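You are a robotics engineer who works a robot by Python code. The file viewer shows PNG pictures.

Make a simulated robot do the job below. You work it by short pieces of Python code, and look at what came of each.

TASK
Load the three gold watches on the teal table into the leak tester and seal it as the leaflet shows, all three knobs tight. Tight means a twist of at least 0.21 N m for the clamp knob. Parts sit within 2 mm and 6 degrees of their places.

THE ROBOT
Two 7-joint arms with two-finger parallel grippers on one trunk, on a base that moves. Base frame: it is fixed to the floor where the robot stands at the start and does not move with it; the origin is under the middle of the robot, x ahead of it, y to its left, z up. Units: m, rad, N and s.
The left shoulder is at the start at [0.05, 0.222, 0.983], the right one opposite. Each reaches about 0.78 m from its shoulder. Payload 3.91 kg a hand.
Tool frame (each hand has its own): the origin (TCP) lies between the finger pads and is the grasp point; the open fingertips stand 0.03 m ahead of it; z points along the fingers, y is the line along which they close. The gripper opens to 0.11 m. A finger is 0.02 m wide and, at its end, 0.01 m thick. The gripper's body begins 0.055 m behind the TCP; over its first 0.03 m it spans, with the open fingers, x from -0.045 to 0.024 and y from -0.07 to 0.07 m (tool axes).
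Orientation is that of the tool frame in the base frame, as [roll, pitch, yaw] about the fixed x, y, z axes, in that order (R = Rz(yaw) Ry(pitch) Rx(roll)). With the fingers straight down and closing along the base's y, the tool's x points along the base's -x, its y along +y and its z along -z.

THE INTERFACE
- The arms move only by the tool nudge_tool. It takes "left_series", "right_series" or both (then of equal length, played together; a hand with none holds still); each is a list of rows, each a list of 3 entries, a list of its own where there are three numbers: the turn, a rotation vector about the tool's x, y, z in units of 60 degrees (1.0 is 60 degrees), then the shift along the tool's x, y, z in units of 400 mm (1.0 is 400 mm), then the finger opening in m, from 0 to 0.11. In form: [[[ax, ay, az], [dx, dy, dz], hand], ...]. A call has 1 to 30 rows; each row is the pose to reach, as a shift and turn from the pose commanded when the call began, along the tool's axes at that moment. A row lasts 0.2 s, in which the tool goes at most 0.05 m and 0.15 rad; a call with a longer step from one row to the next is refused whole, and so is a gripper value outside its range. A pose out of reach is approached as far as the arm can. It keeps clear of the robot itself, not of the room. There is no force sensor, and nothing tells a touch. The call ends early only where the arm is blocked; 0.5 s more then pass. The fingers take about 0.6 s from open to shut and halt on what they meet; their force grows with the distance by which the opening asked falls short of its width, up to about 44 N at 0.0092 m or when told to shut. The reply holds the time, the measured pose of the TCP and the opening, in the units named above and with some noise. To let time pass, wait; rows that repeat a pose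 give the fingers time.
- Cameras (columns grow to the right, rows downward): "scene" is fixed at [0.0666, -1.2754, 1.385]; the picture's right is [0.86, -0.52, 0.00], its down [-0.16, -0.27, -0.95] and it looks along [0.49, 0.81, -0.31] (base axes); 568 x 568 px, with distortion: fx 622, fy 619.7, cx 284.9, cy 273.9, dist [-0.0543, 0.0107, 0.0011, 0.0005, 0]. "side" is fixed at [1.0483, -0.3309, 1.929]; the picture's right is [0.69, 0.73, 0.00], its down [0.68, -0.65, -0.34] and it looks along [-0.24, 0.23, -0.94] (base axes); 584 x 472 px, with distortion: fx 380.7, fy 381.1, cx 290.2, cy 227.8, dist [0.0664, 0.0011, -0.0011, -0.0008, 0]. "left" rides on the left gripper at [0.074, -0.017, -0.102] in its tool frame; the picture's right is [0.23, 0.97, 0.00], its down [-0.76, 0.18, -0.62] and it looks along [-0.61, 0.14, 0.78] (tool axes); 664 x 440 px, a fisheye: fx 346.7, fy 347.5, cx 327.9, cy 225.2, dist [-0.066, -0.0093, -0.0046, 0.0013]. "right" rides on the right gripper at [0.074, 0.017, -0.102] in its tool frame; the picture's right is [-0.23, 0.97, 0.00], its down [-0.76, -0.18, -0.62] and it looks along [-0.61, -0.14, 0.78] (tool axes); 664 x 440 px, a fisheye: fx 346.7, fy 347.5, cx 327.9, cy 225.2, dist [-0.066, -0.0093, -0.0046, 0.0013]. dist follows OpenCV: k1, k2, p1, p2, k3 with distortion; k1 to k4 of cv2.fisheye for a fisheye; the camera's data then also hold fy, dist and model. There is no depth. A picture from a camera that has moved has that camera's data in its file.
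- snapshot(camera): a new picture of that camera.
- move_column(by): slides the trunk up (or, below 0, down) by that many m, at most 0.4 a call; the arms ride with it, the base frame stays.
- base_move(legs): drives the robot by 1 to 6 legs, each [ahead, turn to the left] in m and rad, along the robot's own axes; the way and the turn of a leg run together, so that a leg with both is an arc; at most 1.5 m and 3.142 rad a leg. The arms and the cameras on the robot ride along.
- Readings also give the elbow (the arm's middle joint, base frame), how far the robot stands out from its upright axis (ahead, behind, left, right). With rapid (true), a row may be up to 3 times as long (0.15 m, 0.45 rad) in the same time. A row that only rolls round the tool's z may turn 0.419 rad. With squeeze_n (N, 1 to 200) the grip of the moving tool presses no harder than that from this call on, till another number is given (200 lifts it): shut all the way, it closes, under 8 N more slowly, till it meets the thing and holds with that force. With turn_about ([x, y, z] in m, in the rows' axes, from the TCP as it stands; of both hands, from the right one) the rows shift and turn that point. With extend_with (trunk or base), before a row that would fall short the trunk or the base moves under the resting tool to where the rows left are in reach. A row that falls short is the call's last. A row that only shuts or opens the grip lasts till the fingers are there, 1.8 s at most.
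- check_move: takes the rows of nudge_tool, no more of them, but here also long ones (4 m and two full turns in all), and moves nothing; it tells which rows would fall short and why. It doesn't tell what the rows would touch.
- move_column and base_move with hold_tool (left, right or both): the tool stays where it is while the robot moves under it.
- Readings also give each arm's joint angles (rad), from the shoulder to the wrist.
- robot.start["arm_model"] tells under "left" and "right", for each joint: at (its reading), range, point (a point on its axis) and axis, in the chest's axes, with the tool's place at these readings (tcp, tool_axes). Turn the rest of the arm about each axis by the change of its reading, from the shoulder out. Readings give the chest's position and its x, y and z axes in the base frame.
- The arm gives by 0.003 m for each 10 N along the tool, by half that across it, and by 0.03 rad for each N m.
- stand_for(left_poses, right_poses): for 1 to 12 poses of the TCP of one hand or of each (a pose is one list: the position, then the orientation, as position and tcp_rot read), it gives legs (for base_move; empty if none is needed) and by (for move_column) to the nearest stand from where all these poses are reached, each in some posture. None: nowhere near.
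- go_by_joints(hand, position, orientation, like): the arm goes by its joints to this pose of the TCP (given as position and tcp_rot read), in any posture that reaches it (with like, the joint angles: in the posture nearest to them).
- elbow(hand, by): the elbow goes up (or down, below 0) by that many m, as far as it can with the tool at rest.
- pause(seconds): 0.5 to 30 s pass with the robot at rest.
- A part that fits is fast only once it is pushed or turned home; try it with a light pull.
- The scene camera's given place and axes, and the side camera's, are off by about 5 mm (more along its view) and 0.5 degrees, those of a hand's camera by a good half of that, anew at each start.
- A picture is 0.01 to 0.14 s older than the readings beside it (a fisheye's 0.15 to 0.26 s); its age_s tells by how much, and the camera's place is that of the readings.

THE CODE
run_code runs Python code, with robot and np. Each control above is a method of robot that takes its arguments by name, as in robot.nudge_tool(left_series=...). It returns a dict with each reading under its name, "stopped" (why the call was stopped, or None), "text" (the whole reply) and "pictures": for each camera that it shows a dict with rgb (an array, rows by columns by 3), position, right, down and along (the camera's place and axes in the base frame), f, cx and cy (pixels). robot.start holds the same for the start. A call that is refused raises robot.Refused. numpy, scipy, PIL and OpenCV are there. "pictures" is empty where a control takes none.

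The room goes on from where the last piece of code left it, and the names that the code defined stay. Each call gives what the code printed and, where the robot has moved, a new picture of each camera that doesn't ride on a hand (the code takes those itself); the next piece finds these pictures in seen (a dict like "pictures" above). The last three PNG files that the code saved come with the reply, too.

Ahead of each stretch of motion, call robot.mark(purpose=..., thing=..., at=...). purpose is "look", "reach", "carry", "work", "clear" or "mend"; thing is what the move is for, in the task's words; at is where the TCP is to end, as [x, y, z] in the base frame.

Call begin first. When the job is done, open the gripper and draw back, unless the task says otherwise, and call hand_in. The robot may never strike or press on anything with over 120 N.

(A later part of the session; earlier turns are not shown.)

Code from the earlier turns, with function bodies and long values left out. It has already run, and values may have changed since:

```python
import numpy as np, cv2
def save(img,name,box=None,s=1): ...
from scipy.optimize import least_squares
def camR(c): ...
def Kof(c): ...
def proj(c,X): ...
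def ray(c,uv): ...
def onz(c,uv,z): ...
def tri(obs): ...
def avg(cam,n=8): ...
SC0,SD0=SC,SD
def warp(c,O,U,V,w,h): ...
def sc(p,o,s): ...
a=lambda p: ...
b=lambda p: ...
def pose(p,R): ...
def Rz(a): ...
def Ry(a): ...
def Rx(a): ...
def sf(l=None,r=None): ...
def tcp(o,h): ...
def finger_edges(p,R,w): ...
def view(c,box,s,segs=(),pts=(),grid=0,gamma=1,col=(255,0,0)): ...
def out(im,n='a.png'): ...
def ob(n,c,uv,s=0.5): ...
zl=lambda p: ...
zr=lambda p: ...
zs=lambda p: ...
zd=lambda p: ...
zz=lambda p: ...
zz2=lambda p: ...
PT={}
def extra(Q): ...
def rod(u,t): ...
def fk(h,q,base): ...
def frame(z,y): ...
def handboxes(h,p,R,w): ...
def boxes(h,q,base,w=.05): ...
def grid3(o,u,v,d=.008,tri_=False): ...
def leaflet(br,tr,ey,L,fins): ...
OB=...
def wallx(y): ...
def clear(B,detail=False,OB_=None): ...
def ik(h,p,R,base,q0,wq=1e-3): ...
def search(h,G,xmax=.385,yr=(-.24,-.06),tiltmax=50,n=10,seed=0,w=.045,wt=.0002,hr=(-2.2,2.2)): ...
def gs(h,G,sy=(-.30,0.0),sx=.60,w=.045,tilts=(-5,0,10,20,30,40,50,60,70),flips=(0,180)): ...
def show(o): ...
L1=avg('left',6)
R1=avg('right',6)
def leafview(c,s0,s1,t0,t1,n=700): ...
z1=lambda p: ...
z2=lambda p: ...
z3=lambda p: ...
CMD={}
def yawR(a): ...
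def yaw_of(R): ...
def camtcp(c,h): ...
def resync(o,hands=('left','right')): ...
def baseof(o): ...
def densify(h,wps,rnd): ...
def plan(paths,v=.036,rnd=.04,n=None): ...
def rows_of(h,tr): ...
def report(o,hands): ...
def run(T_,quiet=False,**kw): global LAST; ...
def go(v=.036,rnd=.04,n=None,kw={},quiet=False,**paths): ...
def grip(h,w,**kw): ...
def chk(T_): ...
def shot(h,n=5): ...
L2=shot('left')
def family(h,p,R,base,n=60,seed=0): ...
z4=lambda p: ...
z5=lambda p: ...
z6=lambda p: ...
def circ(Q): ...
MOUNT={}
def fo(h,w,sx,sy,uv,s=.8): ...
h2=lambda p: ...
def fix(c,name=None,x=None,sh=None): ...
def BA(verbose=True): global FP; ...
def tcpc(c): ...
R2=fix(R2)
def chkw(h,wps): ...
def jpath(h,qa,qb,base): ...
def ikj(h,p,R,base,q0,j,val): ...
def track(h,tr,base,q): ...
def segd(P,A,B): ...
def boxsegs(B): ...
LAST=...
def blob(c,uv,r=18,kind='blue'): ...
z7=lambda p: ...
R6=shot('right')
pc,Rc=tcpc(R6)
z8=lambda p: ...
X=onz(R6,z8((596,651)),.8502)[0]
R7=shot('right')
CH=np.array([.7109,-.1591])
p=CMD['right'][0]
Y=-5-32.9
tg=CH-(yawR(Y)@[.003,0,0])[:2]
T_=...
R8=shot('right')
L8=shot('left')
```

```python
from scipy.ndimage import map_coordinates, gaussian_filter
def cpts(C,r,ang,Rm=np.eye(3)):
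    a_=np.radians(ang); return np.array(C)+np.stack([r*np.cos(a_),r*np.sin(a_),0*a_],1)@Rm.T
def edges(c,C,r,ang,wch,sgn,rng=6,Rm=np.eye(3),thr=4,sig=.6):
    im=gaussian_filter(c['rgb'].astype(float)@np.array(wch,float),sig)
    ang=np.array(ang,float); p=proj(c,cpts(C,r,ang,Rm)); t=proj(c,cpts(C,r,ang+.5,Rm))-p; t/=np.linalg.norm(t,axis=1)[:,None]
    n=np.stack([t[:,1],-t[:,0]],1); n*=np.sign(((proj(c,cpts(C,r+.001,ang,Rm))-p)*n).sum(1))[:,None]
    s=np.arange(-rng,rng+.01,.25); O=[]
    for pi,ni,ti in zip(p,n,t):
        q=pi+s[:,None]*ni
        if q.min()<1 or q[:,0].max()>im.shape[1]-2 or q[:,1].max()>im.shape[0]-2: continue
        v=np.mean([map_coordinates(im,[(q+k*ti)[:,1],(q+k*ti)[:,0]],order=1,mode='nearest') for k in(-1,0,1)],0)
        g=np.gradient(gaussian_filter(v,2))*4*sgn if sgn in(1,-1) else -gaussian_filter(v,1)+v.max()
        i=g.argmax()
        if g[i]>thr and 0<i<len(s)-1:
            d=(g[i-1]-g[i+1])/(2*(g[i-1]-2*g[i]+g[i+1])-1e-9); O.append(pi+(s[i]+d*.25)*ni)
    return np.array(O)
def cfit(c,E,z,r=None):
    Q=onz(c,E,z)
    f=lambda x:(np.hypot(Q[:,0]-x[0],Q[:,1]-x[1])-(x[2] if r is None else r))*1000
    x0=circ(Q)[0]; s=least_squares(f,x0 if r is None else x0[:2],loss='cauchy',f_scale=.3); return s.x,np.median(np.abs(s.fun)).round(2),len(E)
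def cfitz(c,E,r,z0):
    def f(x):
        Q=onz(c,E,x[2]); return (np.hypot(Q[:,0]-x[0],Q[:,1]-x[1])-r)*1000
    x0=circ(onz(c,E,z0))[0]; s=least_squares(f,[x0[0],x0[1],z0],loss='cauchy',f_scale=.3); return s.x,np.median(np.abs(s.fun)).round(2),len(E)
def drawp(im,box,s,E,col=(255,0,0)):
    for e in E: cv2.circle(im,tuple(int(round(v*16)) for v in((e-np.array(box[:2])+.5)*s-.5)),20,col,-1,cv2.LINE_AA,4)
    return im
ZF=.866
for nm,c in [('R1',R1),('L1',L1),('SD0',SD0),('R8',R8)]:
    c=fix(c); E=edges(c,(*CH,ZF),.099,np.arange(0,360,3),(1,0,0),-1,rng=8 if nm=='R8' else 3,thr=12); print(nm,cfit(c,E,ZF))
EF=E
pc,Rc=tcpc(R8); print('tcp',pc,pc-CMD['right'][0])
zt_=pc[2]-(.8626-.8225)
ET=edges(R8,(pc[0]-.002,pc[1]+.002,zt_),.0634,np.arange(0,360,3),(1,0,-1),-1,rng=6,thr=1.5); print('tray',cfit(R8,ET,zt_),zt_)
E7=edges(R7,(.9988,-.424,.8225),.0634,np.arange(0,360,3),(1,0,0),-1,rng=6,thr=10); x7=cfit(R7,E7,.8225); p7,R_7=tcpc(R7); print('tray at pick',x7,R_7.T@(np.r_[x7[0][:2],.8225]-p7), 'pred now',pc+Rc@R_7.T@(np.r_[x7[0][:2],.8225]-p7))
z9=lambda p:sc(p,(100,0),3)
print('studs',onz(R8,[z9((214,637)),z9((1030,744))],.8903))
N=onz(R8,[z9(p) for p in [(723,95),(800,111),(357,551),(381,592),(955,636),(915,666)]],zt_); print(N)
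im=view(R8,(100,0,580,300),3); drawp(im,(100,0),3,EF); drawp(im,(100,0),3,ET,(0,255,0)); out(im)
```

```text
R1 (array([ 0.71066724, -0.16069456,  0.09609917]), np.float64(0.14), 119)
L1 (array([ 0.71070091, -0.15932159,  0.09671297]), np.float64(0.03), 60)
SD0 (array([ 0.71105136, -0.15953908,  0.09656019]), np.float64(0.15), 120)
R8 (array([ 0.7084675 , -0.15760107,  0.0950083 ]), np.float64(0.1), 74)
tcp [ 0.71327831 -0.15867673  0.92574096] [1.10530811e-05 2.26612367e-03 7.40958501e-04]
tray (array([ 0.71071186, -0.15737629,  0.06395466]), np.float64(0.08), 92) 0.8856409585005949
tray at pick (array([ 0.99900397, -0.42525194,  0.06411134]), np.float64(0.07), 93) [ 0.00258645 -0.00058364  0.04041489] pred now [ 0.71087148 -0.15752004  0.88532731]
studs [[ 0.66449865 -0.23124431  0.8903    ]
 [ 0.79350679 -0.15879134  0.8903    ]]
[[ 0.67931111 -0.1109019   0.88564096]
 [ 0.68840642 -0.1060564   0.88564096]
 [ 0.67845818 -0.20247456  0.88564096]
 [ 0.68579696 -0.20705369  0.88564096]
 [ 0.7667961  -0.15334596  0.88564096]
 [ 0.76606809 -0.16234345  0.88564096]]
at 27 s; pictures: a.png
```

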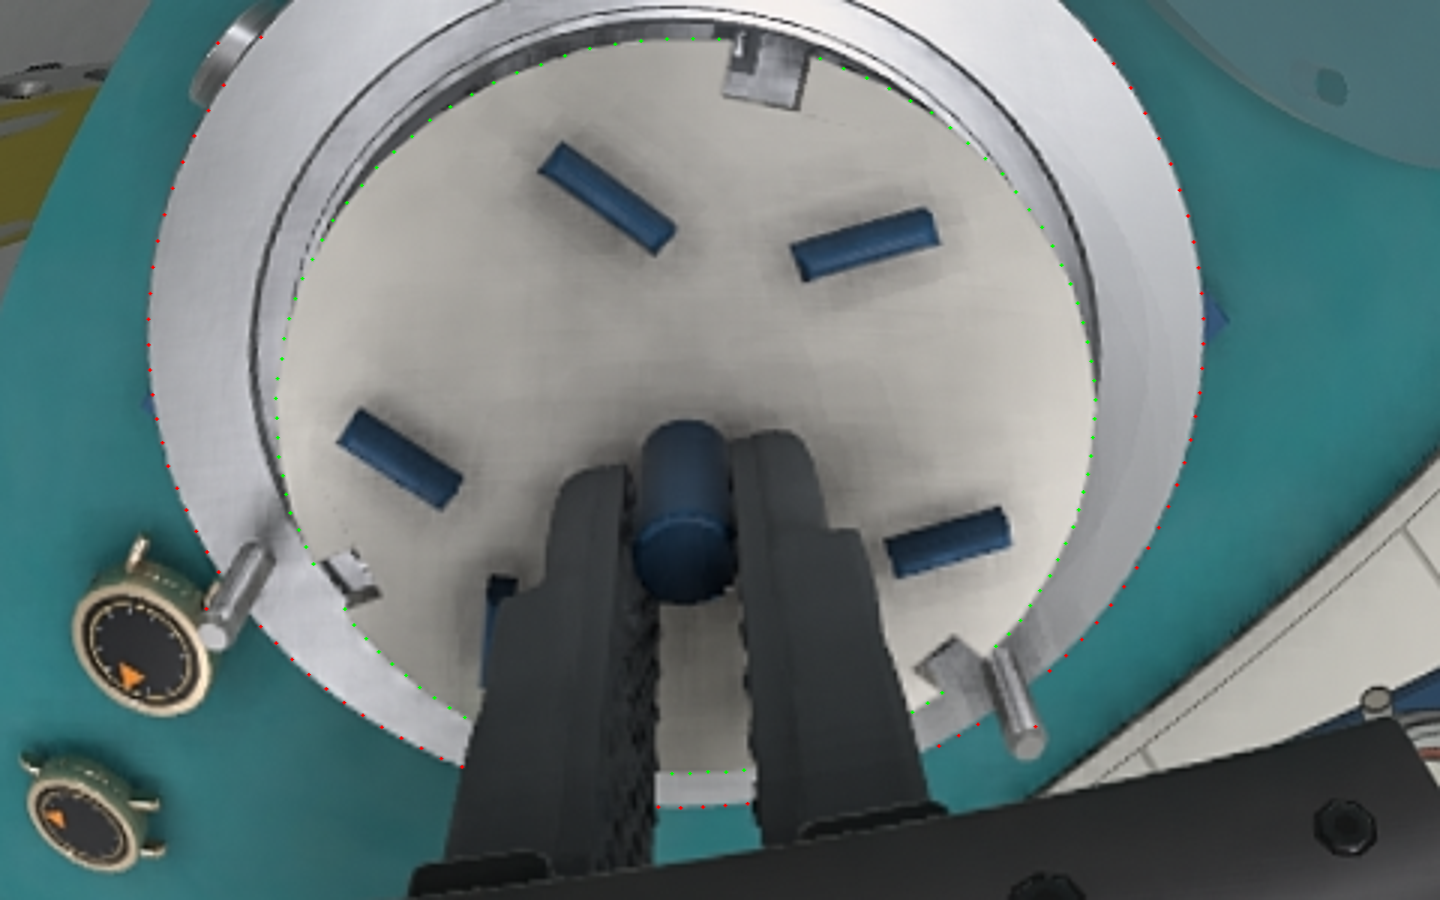

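```python
R1=fix(R1); SC=fix(SC0); SD=fix(SD0); L1=fix(L1); L2=fix(L2)
def csegs(C,r,n=48,a0=0,a1=360): 
    P=cpts(C,r,np.linspace(a0,a1,n+1)); return list(zip(P[:-1],P[1:]))
C0=(.7108,-.1598)
sg=csegs((*C0,.865),.066)+csegs((*C0,.830),.066)+csegs((*C0,.865),.0775)
out(np.vstack([np.hstack([view(R1,(455,10,575,140),5.5,sg),view(R1,(455,10,575,140),5.5)]),np.hstack([view(SC,(220,298,312,350),660/92,sg),view(SC,(220,298,312,350),660/92)])]),'a.png')
out(np.hstack([view(L1,(265,20,325,70),10,gamma=1.5),view(L2,(75,30,135,80),10)]),'b.png')
out(view(R8,(300,0,400,50),12),'c.png')
```

```text
at 27 s; pictures: a.png, b.png, c.png
```

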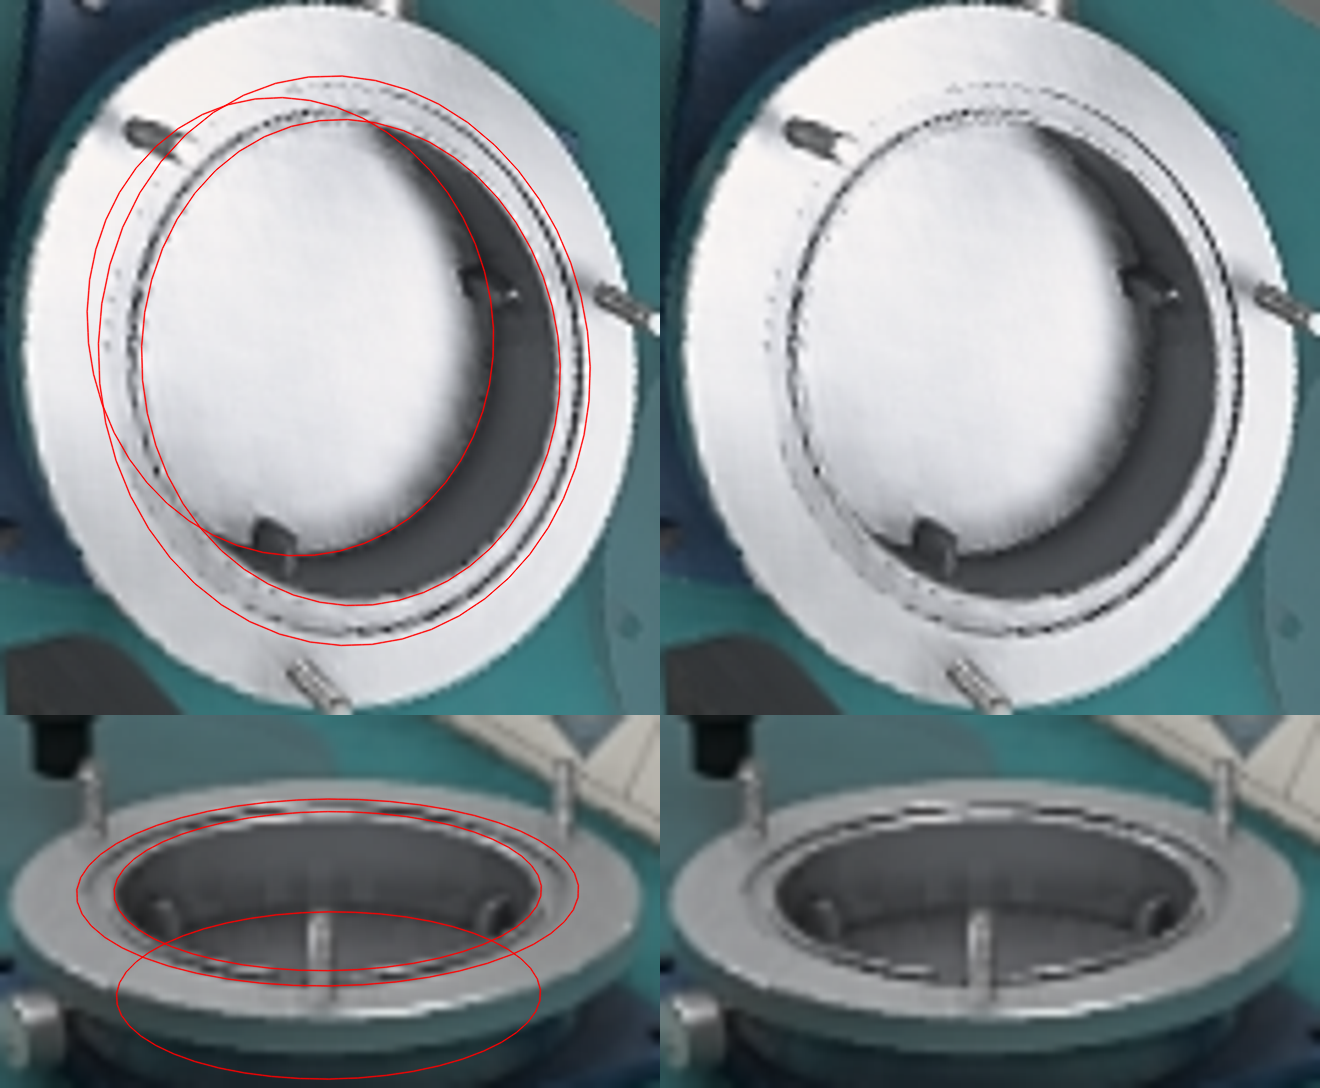

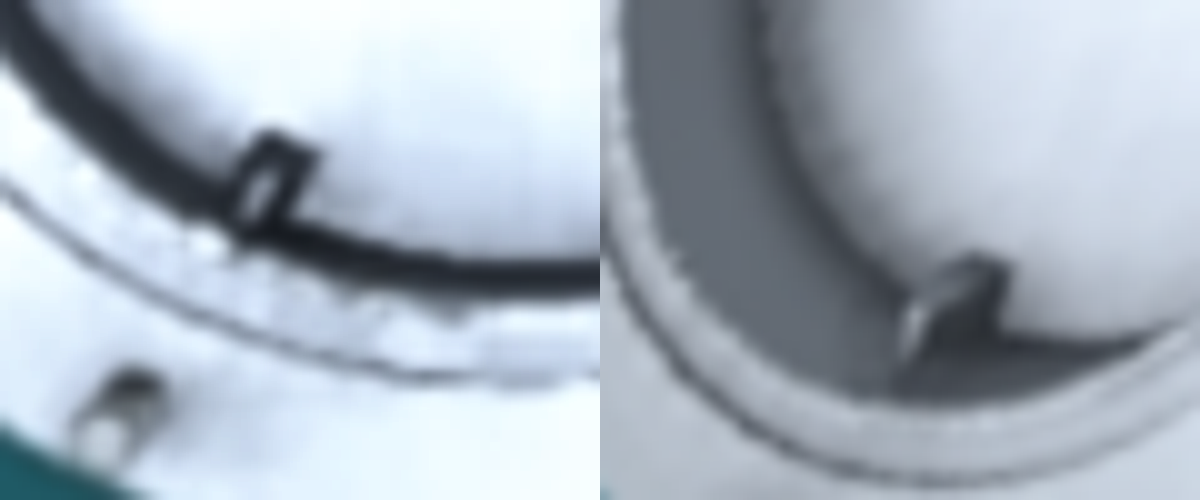

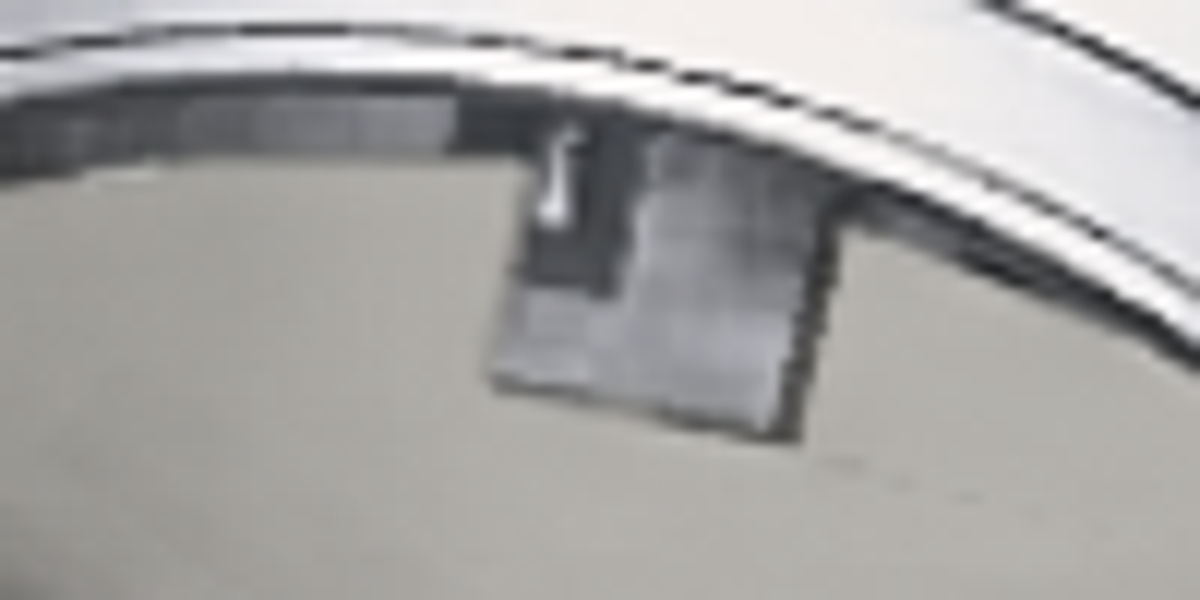

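```python
X=onz(R8,(345.8,15.3),.846)[0]; print('rib',X,np.degrees(np.arctan2(X[1]+.158,X[0]-.7087)))
p=CMD['right'][0]+[-.002,-.0006,0]
go(right=[(p+[0,0,-.004],yawR(Y)),(p+[0,0,-.0145],yawR(Y))],v=.008,rnd=.003)
def meas_ch(c,C,angs=np.arange(0,360,3),rng=8):
    E=edges(c,(*C,.8645),.096,angs,(1,0,0),-1,rng=rng,thr=12); return cfitz(c,E,.0961,.8645),E
R9=shot('right'); pc,Rc=tcpc(R9); print(pc,pc-CMD['right'][0])
x,EF=meas_ch(R9,(.7087,-.158)); print('flange',x)
zt_=pc[2]-.0401
ET=edges(R9,(pc[0]-.0025,pc[1]+.0013,zt_),.064,np.arange(0,360,3),(1,0,-1),-1,rng=5,thr=1.5); print('tray',cfit(R9,ET,zt_),zt_)
out(view(R9,(100,0,580,300),3))
```

```text
rib [ 0.67943037 -0.10471889  0.846     ] 118.78190820563968
t 27.6 stopped None base [ 0.3787 -0.199   0.2616  1.2   ]
  right [ 0.712  -0.1613  0.9096] err mm [ 0.7  0.2 -0.9] rot err deg [ 0.   -0.15  0.28] yaw -37.6 w 0.013 q [ 1.48  0.43 -1.83  2.02 -1.78  1.34 -0.6 ] el [ 0.778 -0.433  1.167]
[ 0.71192664 -0.16116642  0.91076828] [0.00065938 0.00037643 0.00026828]
flange (array([ 0.70928717, -0.1596827 ,  0.86408386]), np.float64(0.1), 77)
tray (array([ 0.70941878, -0.15987624,  0.06402111]), np.float64(0.09), 93) 0.8706682815544945
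at 28 s; pictures: scene, side, a.png
```

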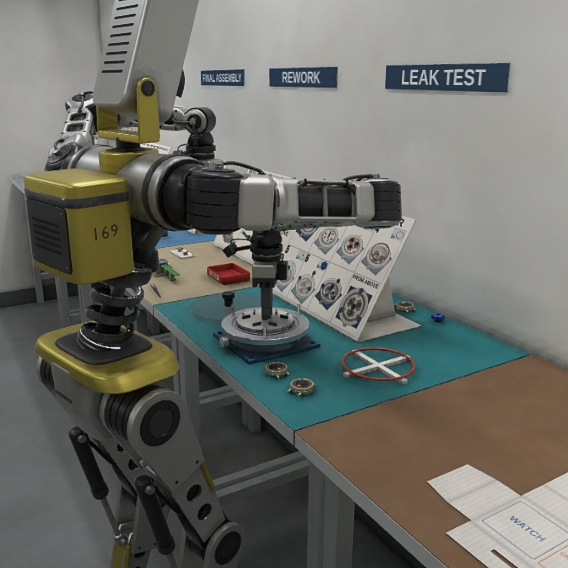

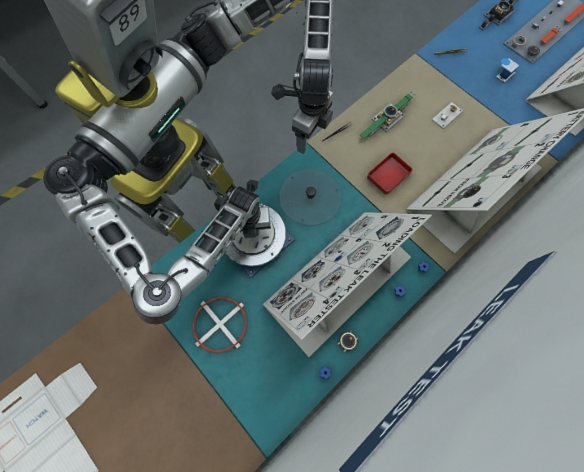

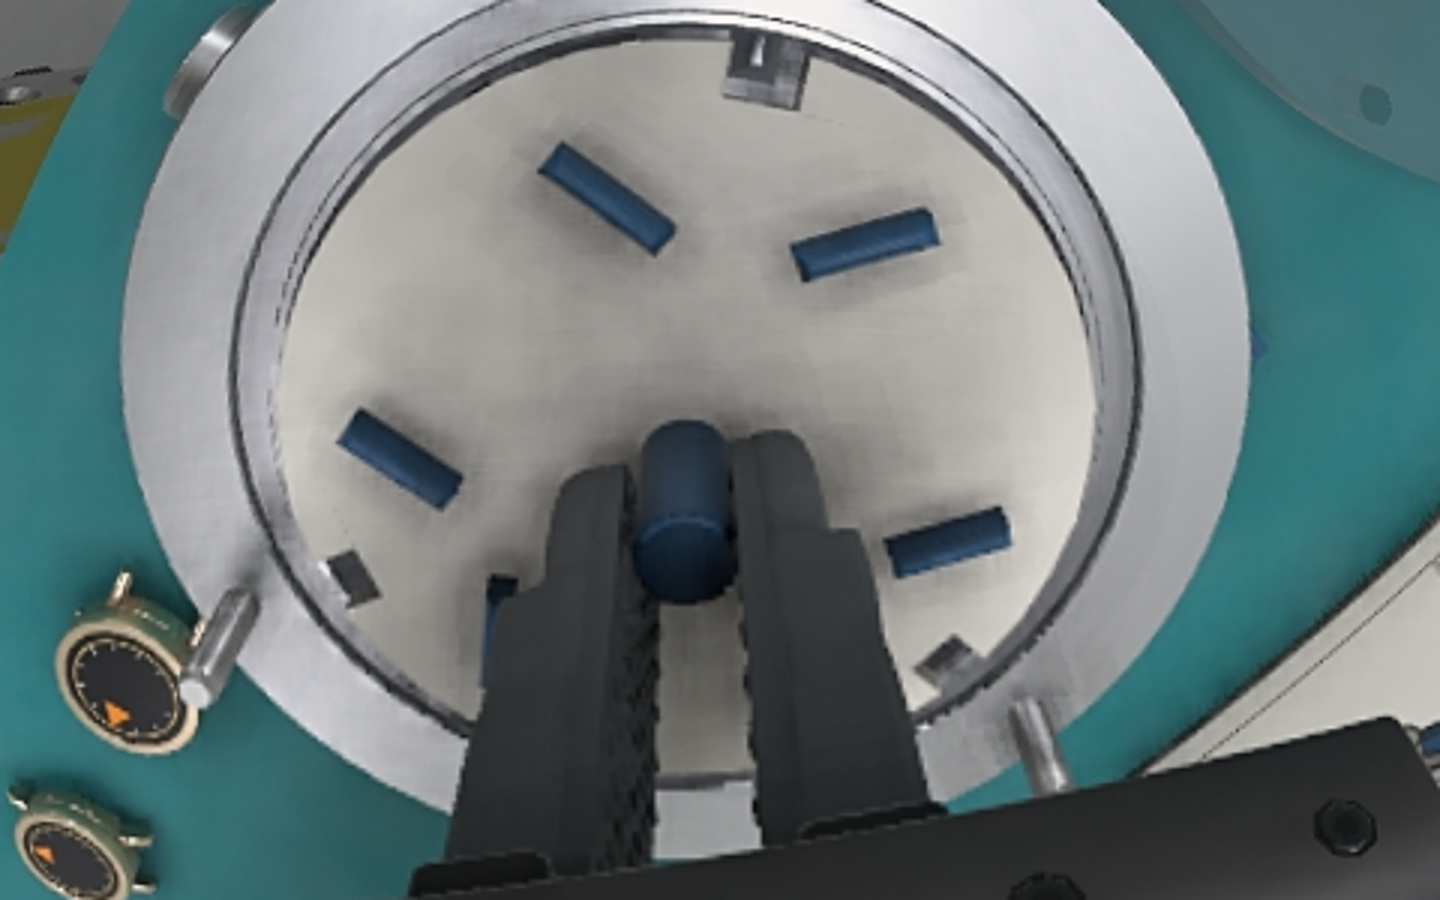

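```python
def shot(h,n=5):
    c=avg(h,n); c['name']=h; c['rawpos']=c['position'].copy()
    m=MOUNT[h]; Rt=camR(c).T@camR(m); c['position']=CMD[h][0]+Rt@m['position']; c['cmd']=CMD[h]
    return fix(c)
p=CMD['right'][0]+[-.0001,.0001,0]
go(right=[(p+[0,0,-.0355],yawR(Y))],v=.006)
R10=shot('right'); print('cam pos - cmd',(R10['rawpos']-R10['raw']['position']).round(4))
x,EF=meas_ch(R10,(.7087,-.160),rng=10); print('flange',x)
pc=CMD['right'][0]
ET=edges(R10,(pc[0]-.0025,pc[1]+.0013,pc[2]-.039),.064,np.arange(0,360,3),(1,0,-1),-1,rng=6,thr=1.5); print('tray',cfitz(R10,ET,.064,pc[2]-.04))
out(view(R10,(60,0,620,300),2.5))
```

```text
t 29.5 stopped None base [ 0.3786 -0.199   0.2616  1.2   ]
  right [ 0.7114 -0.1605  0.8743] err mm [ 0.2  0.9 -0.7] rot err deg [ 0.   -0.15  0.28] yaw -37.6 w 0.013 q [ 1.42  0.42 -1.88  1.97 -1.86  1.29 -0.6 ] el [ 0.776 -0.428  1.148]
cam pos - cmd [ 0.0004  0.0009 -0.0005]
flange (array([ 0.70869827, -0.15936337,  0.86389902]), np.float64(0.08), 61)
tray (array([ 0.70877329, -0.16019549,  0.83467591]), np.float64(0.11), 71)
at 30 s; pictures: scene, side, a.png
```

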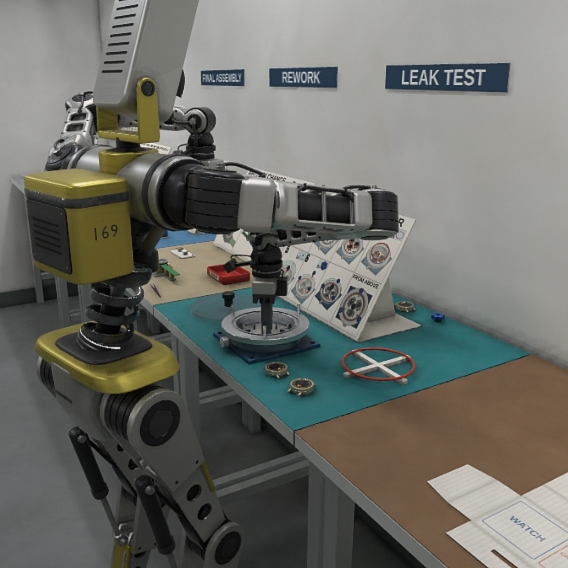

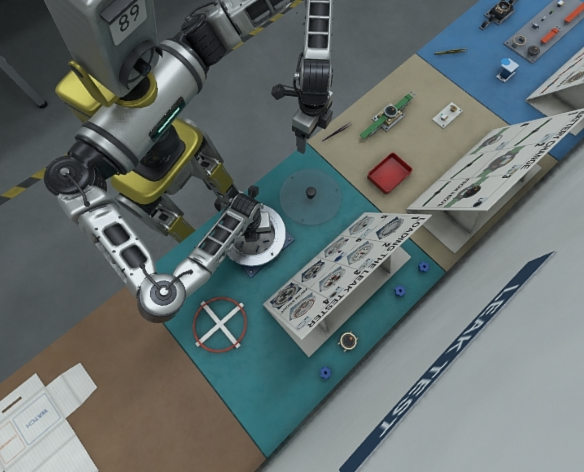

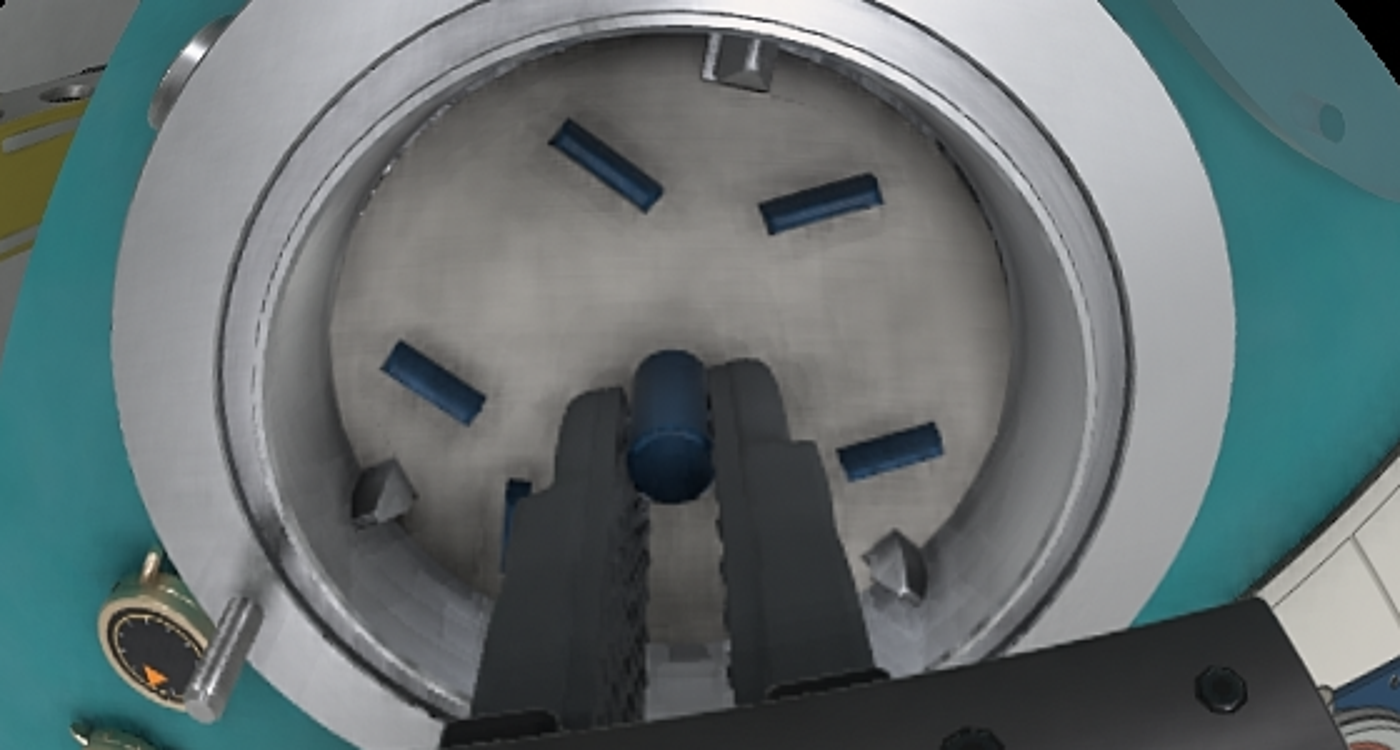

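```python
p=CMD['right'][0]+[0,.0004,0]
go(right=[(p+[0,0,-.0035],yawR(Y))],n=2)
R11=shot('right')
x,EF=meas_ch(R11,(.7087,-.160),rng=10); print('flange',x)
pc=CMD['right'][0]
ET=edges(R11,(pc[0]-.0025,pc[1]+.0013,pc[2]-.039),.064,np.arange(0,360,3),(1,0,-1),-1,rng=6,thr=1.5); print('tray',cfitz(R11,ET,.064,pc[2]-.04))
out(view(R11,(60,0,620,300),2.5))
```

```text
t 30.2 stopped None base [ 0.3782 -0.1993  0.2615  1.2002]
  right [ 0.7113 -0.1602  0.874 ] err mm [0.1 0.8 2.5] rot err deg [ 0.08 -0.14  0.11] yaw -37.8 w 0.013 q [ 1.41  0.41 -1.88  1.97 -1.86  1.29 -0.6 ] el [ 0.776 -0.43   1.148]
flange (array([ 0.70890767, -0.15937082,  0.86214813]), np.float64(0.1), 60)
tray (array([ 0.70874968, -0.15987617,  0.83106971]), np.float64(0.11), 70)
at 30 s; pictures: scene, side, a.png
```

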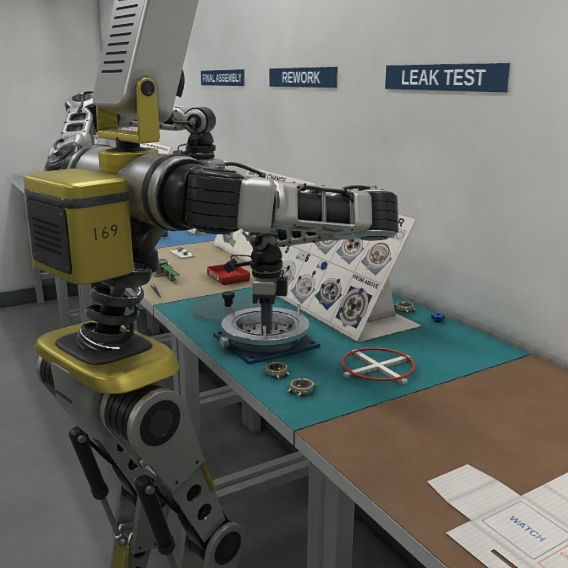

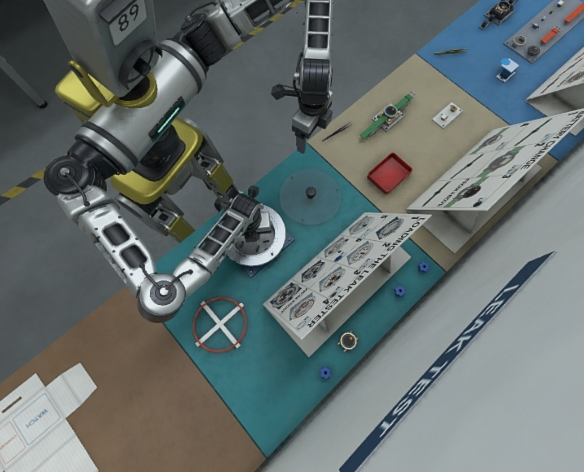

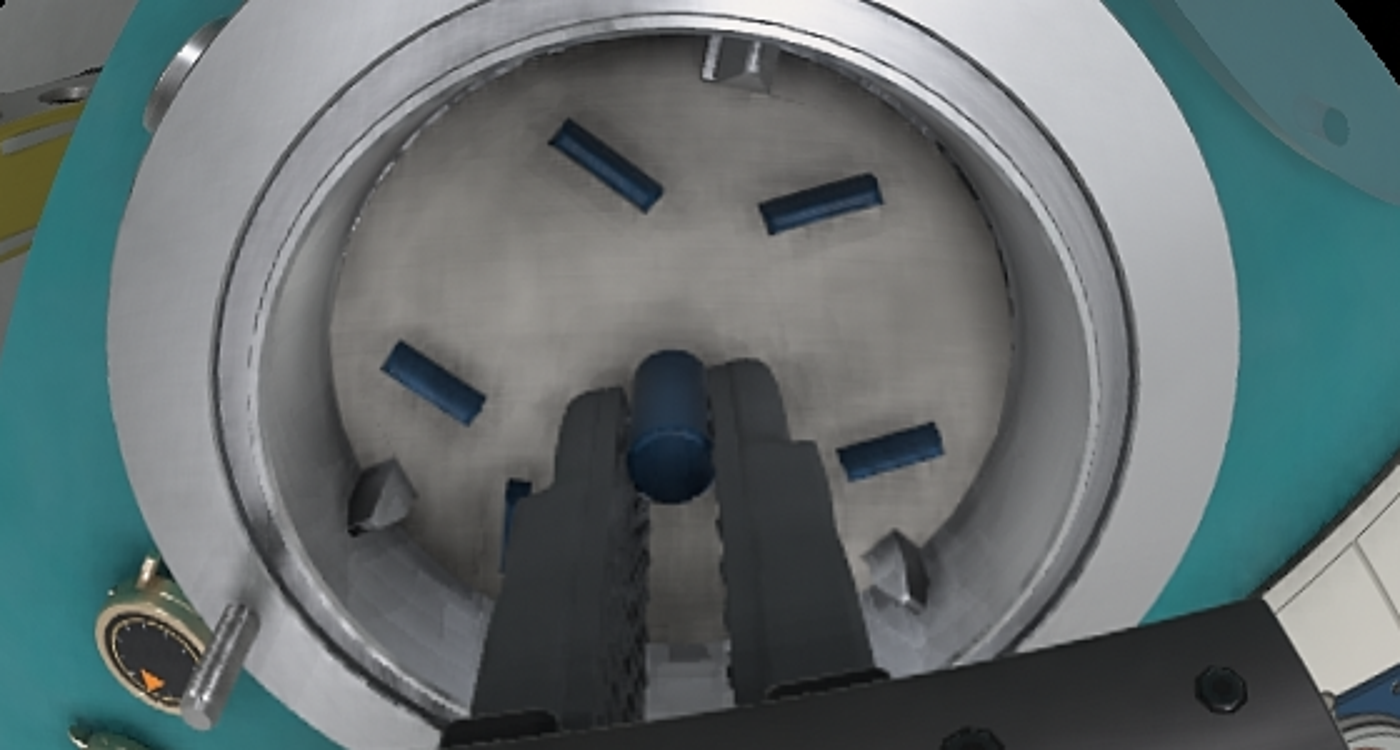

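```python
robot.mark(purpose='clear',thing='watch tray',at=[.711,-.161,.94])
p=CMD['right'][0]
run({'right':[(p+[0,0,.0015],yawR(Y),.03)]},quiet=True)
B_=baseof(LAST)
for nm,pp,yw in [('w2',(.645,-.394,.92),-70),('w2',(.652,-.394,.853),-70),('w2',(.652,-.394,.853),-250),('w1',(.648,-.308,.853),0),('w1',(.648,-.308,.93),0),('w1',(.648,-.308,.853),-180)]:
    T_=plan(dict(right=[(p+[0,0,.07],yawR(Y)),((pp[0],pp[1],.94),yawR(max(yw,-200))),(pp,yawR(yw))]))
    q,e=track('right',T_['right'],B_,np.array(LAST['right_joint angles']))[-1]; print(nm,pp,yw,q.round(2),round(e,4)); chk(T_)
out(np.vstack([np.hstack([view(R8,(100,170,200,300),6),view(R2,(560,185,660,315),6)])]),'a.png')
out(view(SC,(255,352,325,402),16),'b.png')
```

```text
w2 (0.645, -0.394, 0.92) -70 [ 2.01  1.29 -2.56  2.5  -1.87  1.16 -0.46] 0.0285
right hand would fall short: row 8, 9, 10, 11, 12 (row 8: joint 4 at its end (1 is at the shoulder); short by 0.01 m and 0.017 rad; the last pose is in reach with the trunk moved by -0.25 m; with extend_with the robot looks for a place from which the rows are in reach)
w2 (0.652, -0.394, 0.853) -70 [ 1.69  1.22 -2.53  2.47 -2.28  1.05 -0.23] 0.0
right hand would fall short: row 8, 9, 10, 11 (row 8: joint 4 at its end (1 is at the shoulder); short by 0.024 m and 0.052 rad; another posture of the arm reaches the last pose; with extend_with the robot looks for a place from which the rows are in reach)
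w2 (0.652, -0.394, 0.853) -250 [ 1.69  1.22 -2.53  2.47 -2.28  1.05  2.91] 0.0
right hand would fall short: row 22, 23, 24, 25, 26, 27, 28, 29, 30 (row 22: joint 4 at its end (1 is at the shoulder); short by 0.01 m and 0.105 rad; the last pose is in reach with the trunk moved by -0.25 m; with extend_with the robot looks for a place from which the rows are in reach)
w1 (0.648, -0.308, 0.853) 0 [ 1.45  0.86 -2.2   2.42 -2.21  1.18 -1.16] 0.0
right hand would fall short: row 9, 10 (row 9: joint 4 at its end (1 is at the shoulder); short by 0.01 m and 0.035 rad; another posture of the arm reaches the last pose; with extend_with the robot looks for a place from which the rows are in reach)
w1 (0.648, -0.308, 0.93) 0 [ 1.72  0.88 -2.14  2.5  -1.85  1.24 -1.24] 0.013
right hand would fall short: row 9, 10, 11 (row 9: joint 4 at its end (1 is at the shoulder); short by 0.004 m and 0.017 rad; the last pose is in reach with the trunk moved by -0.2 m; with extend_with the robot looks for a place from which the rows are in reach)
w1 (0.648, -0.308, 0.853) -180 [ 1.34  0.9  -2.08  2.42 -2.22  1.25  1.92] 0.0
right hand would fall short: row 24, 25, 26, 27 (row 24: joint 4 at its end (1 is at the shoulder); short by 0.005 m and 0.052 rad; another posture of the arm reaches the last pose; with extend_with the robot looks for a place from which the rows are in reach)
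at 31 s; pictures: scene, side, a.png, b.png
```

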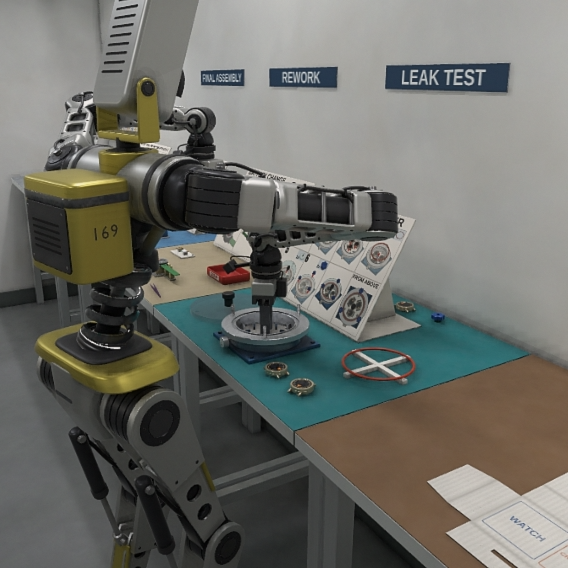

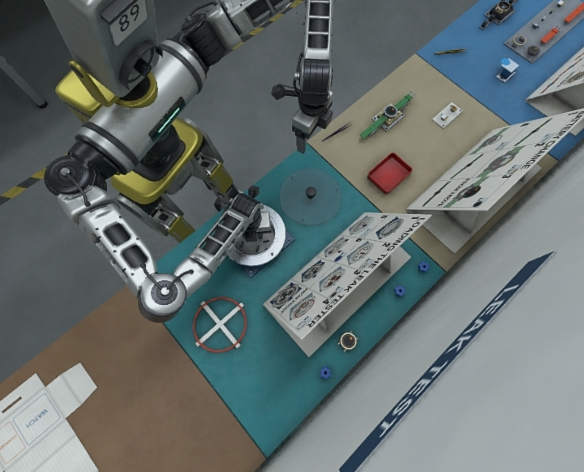

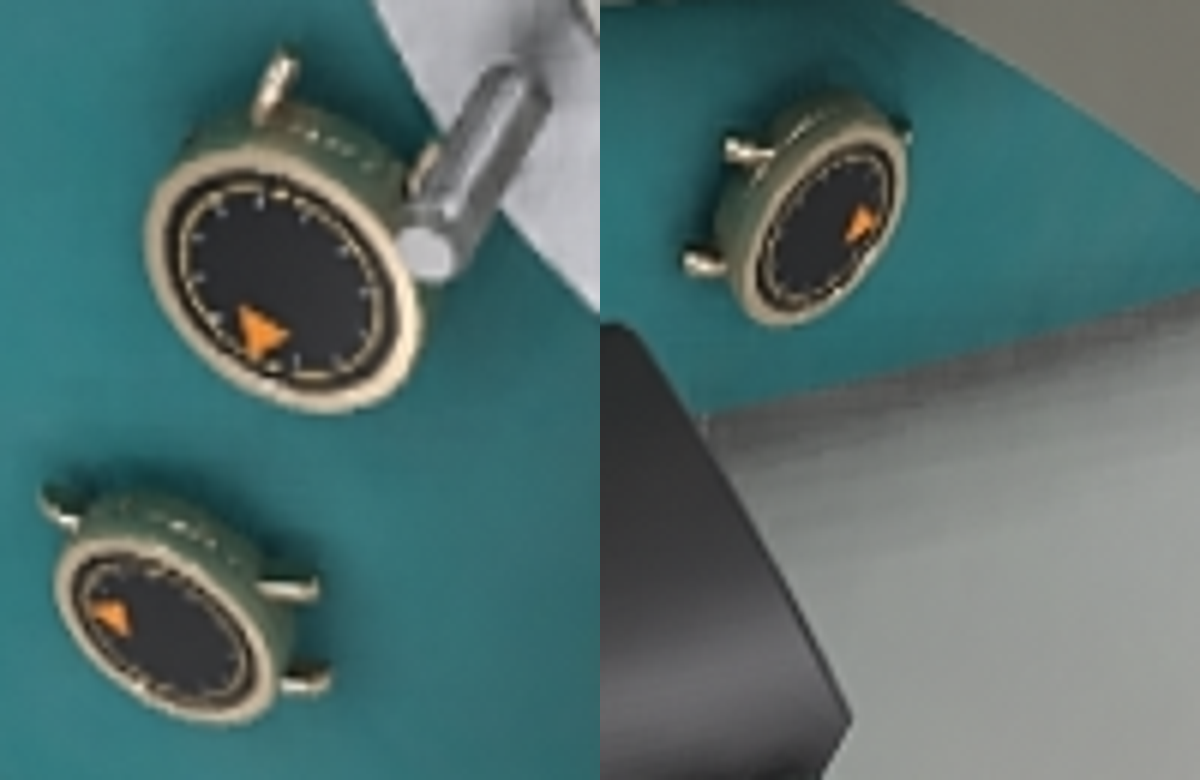

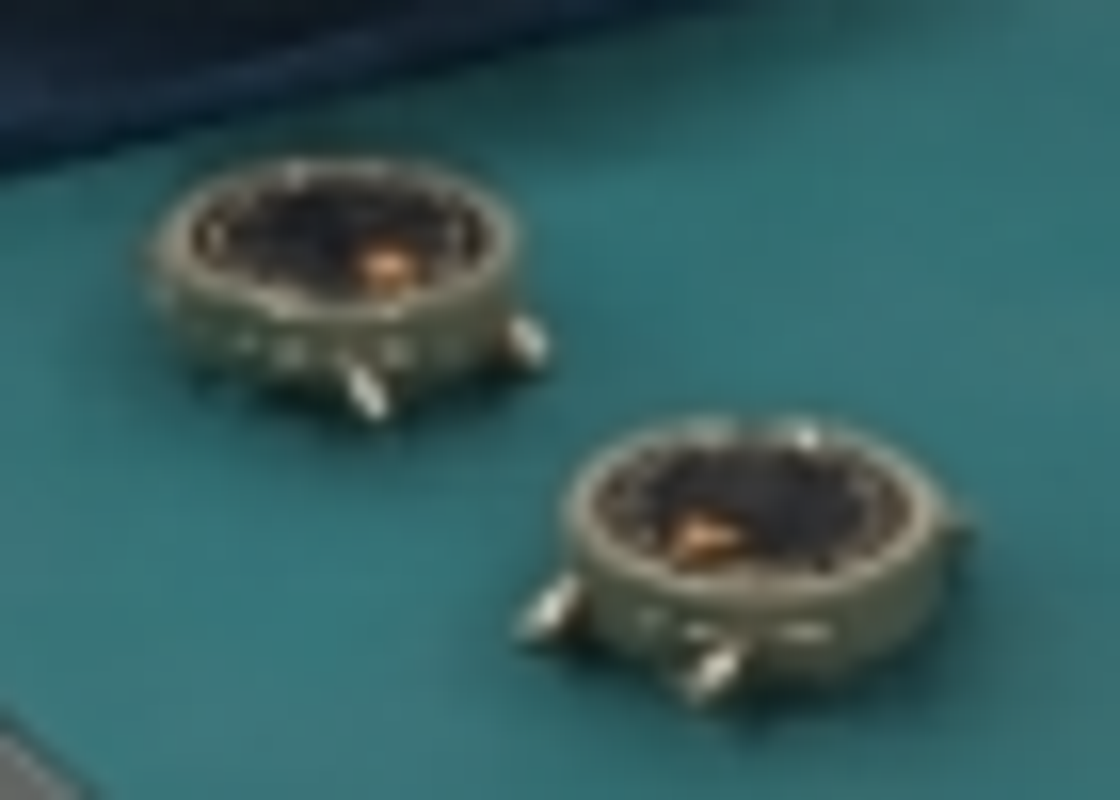

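```python
p=CMD['right'][0]
go(right=[(p+[0,0,.05],yawR(Y),.035),(p+[-.005,-.01,.078],yawR(Y),.06)],v=.03,rnd=.01)
R12=shot('right')
robot.mark(purpose='reach',thing='gold watch',at=[.652,-.394,.854])
b0=baseof(LAST)
o=robot.base_move(legs=[[0,float(np.radians(-20))]],hold_tool='left'); LAST=o; print(o['text'])
def rawtcp(h):
    c=robot.snapshot(camera=h)['pictures'][h]; m=MOUNT[h]; Rt=camR(c).T@camR(m); return c['position']-Rt@m['position'],Rt
def resync2(h,level=True):
    p1,R1_=tcp(LAST,h); p2,R2_=rawtcp(h); p3=fk(h,np.array(LAST[h+'_joint angles']),baseof(LAST))[0]
    print(h,p1,p2.round(4),p3.round(4),yaw_of(R1_),yaw_of(R2_))
    CMD[h]=((p1+p2)/2, yawR(yaw_of(R2_)) if level else R2_)
resync2('right'); resync2('left')
out(view(R12,(0,0,664,330),2))
```

```text
t 32.3 stopped None base [ 0.3786 -0.1989  0.2616  1.2   ]
  right [ 0.7053 -0.1711  0.9504] err mm [-0.9 -0.1 -0.6] rot err deg [ 0.18 -0.29 -0.06] yaw -38.0 w 0.06 q [ 1.55  0.48 -1.76  2.11 -1.69  1.41 -0.58] el [ 0.78  -0.445  1.191]
t: 35.9
left_position: [0.6794, 0.0915, 1.0998]
left_tcp_rot: [-3.137, 0.001, -2.882]
left_gripper_width: 0.0803
left_joint angles: [2.297, 1.513, -1.934, 2.36, -1.281, 1.791, -1.923]
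left_elbow: [0.5034, 0.307, 1.2204]
right_position: [0.6965, -0.2847, 0.9507]
right_tcp_rot: [-3.138, 0.0, 2.127]
right_gripper_width: 0.06
right_joint angles: [1.553, 0.469, -1.775, 2.096, -1.689, 1.4, -0.576]
right_elbow: [0.6727, -0.5662, 1.1902]
trunk travel left (down, up): [-0.444, 0.038]
robot x, y, heading: [0.3751, -0.201, -0.085]
stands out: [0.384, 0.293, 0.581, 0.4]
chest position: [0.3773, -0.1998, 1.2019]
chest axes: [[0.9965, -0.0839, 0.0], [0.0839, 0.9965, 0.0], [0.0, 0.0, 1.0]]
right [ 0.6965 -0.2847  0.9507] [ 0.6958 -0.2851  0.9516] [ 0.6954 -0.2829  0.9505] -58.131876975673926 -57.952147993804246
left [0.6794 0.0915 1.0998] [0.6797 0.0938 1.1012] [0.6792 0.0918 1.0999] 14.873563443296748 14.822166577222687
at 36 s; pictures: scene, side, a.png
```

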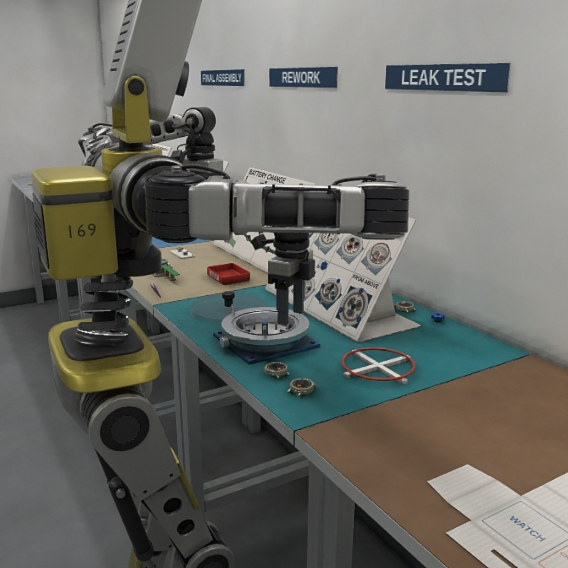

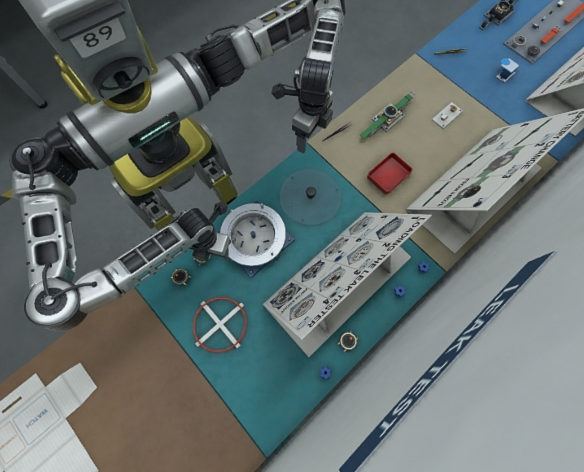

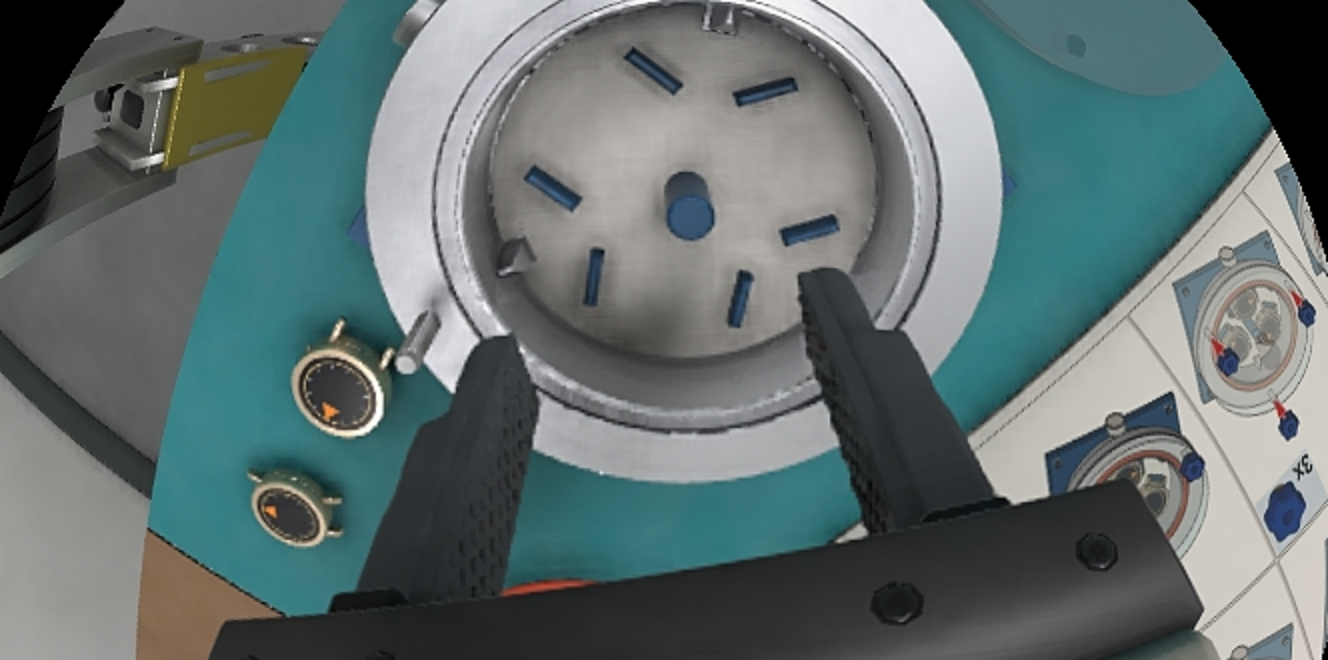

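```python
def top(c,C,z,half=.04,res=.0001,yaw=0):
    n=int(2*half/res); Rm=Rz(yaw)
    return warp(c,np.array([C[0],C[1],z])+Rm@[half,half,0],Rm@[0,-res,0],Rm@[-res,0,0],n,n)
def untop(uv,C,half=.04,res=.0001,yaw=0):
    return np.array(C[:2])+(Rz(yaw)@[half-uv[1]*res,half-uv[0]*res,0])[:2]
R13=shot('right')
Lg=onz(R12,[h2((254,474)),h2((335,501)),h2((333,533))],.8215); print(Lg, np.degrees(np.arctan2(*(Lg[1]-Lg[0])[1::-1])))
Yw=float(np.degrees(np.arctan2(*(Lg[1]-Lg[0])[1::-1])))-90
T_=plan(dict(right=[((.665,-.37,.935),yawR(Yw),.06),((.652,-.394,.895),yawR(Yw),.06)])); chk(T_); run(T_)
R14=shot('right'); print((R14['rawpos']-R14['raw']['position']).round(4))
out(np.hstack([top(R14,(.652,-.394),.831,.035,yaw=Yw),top(R13,(.652,-.394),.831,.035,yaw=Yw)]),'a.png')
out(view(R14,(0,0,664,330),2),'b.png')
```

```text
[[ 0.6252192  -0.39649729  0.8215    ]
 [ 0.67077302 -0.381585    0.8215    ]
 [ 0.6779629  -0.40530356  0.8215    ]] 18.126140476688327
every row is in reach
t 37.5 stopped None base [ 0.3773 -0.1998 -0.084   1.2019]
  right [ 0.6518 -0.3922  0.8953] err mm [-0.2  1.8  0.3] rot err deg [-0.32  0.23  0.16] yaw -71.7 w 0.06 q [ 1.44  0.89 -1.92  2.32 -1.95  1.31 -0.48] el [ 0.586 -0.662  1.166]
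[-0.0002  0.0026  0.0008]
at 37 s; pictures: scene, side, a.png, b.png
```

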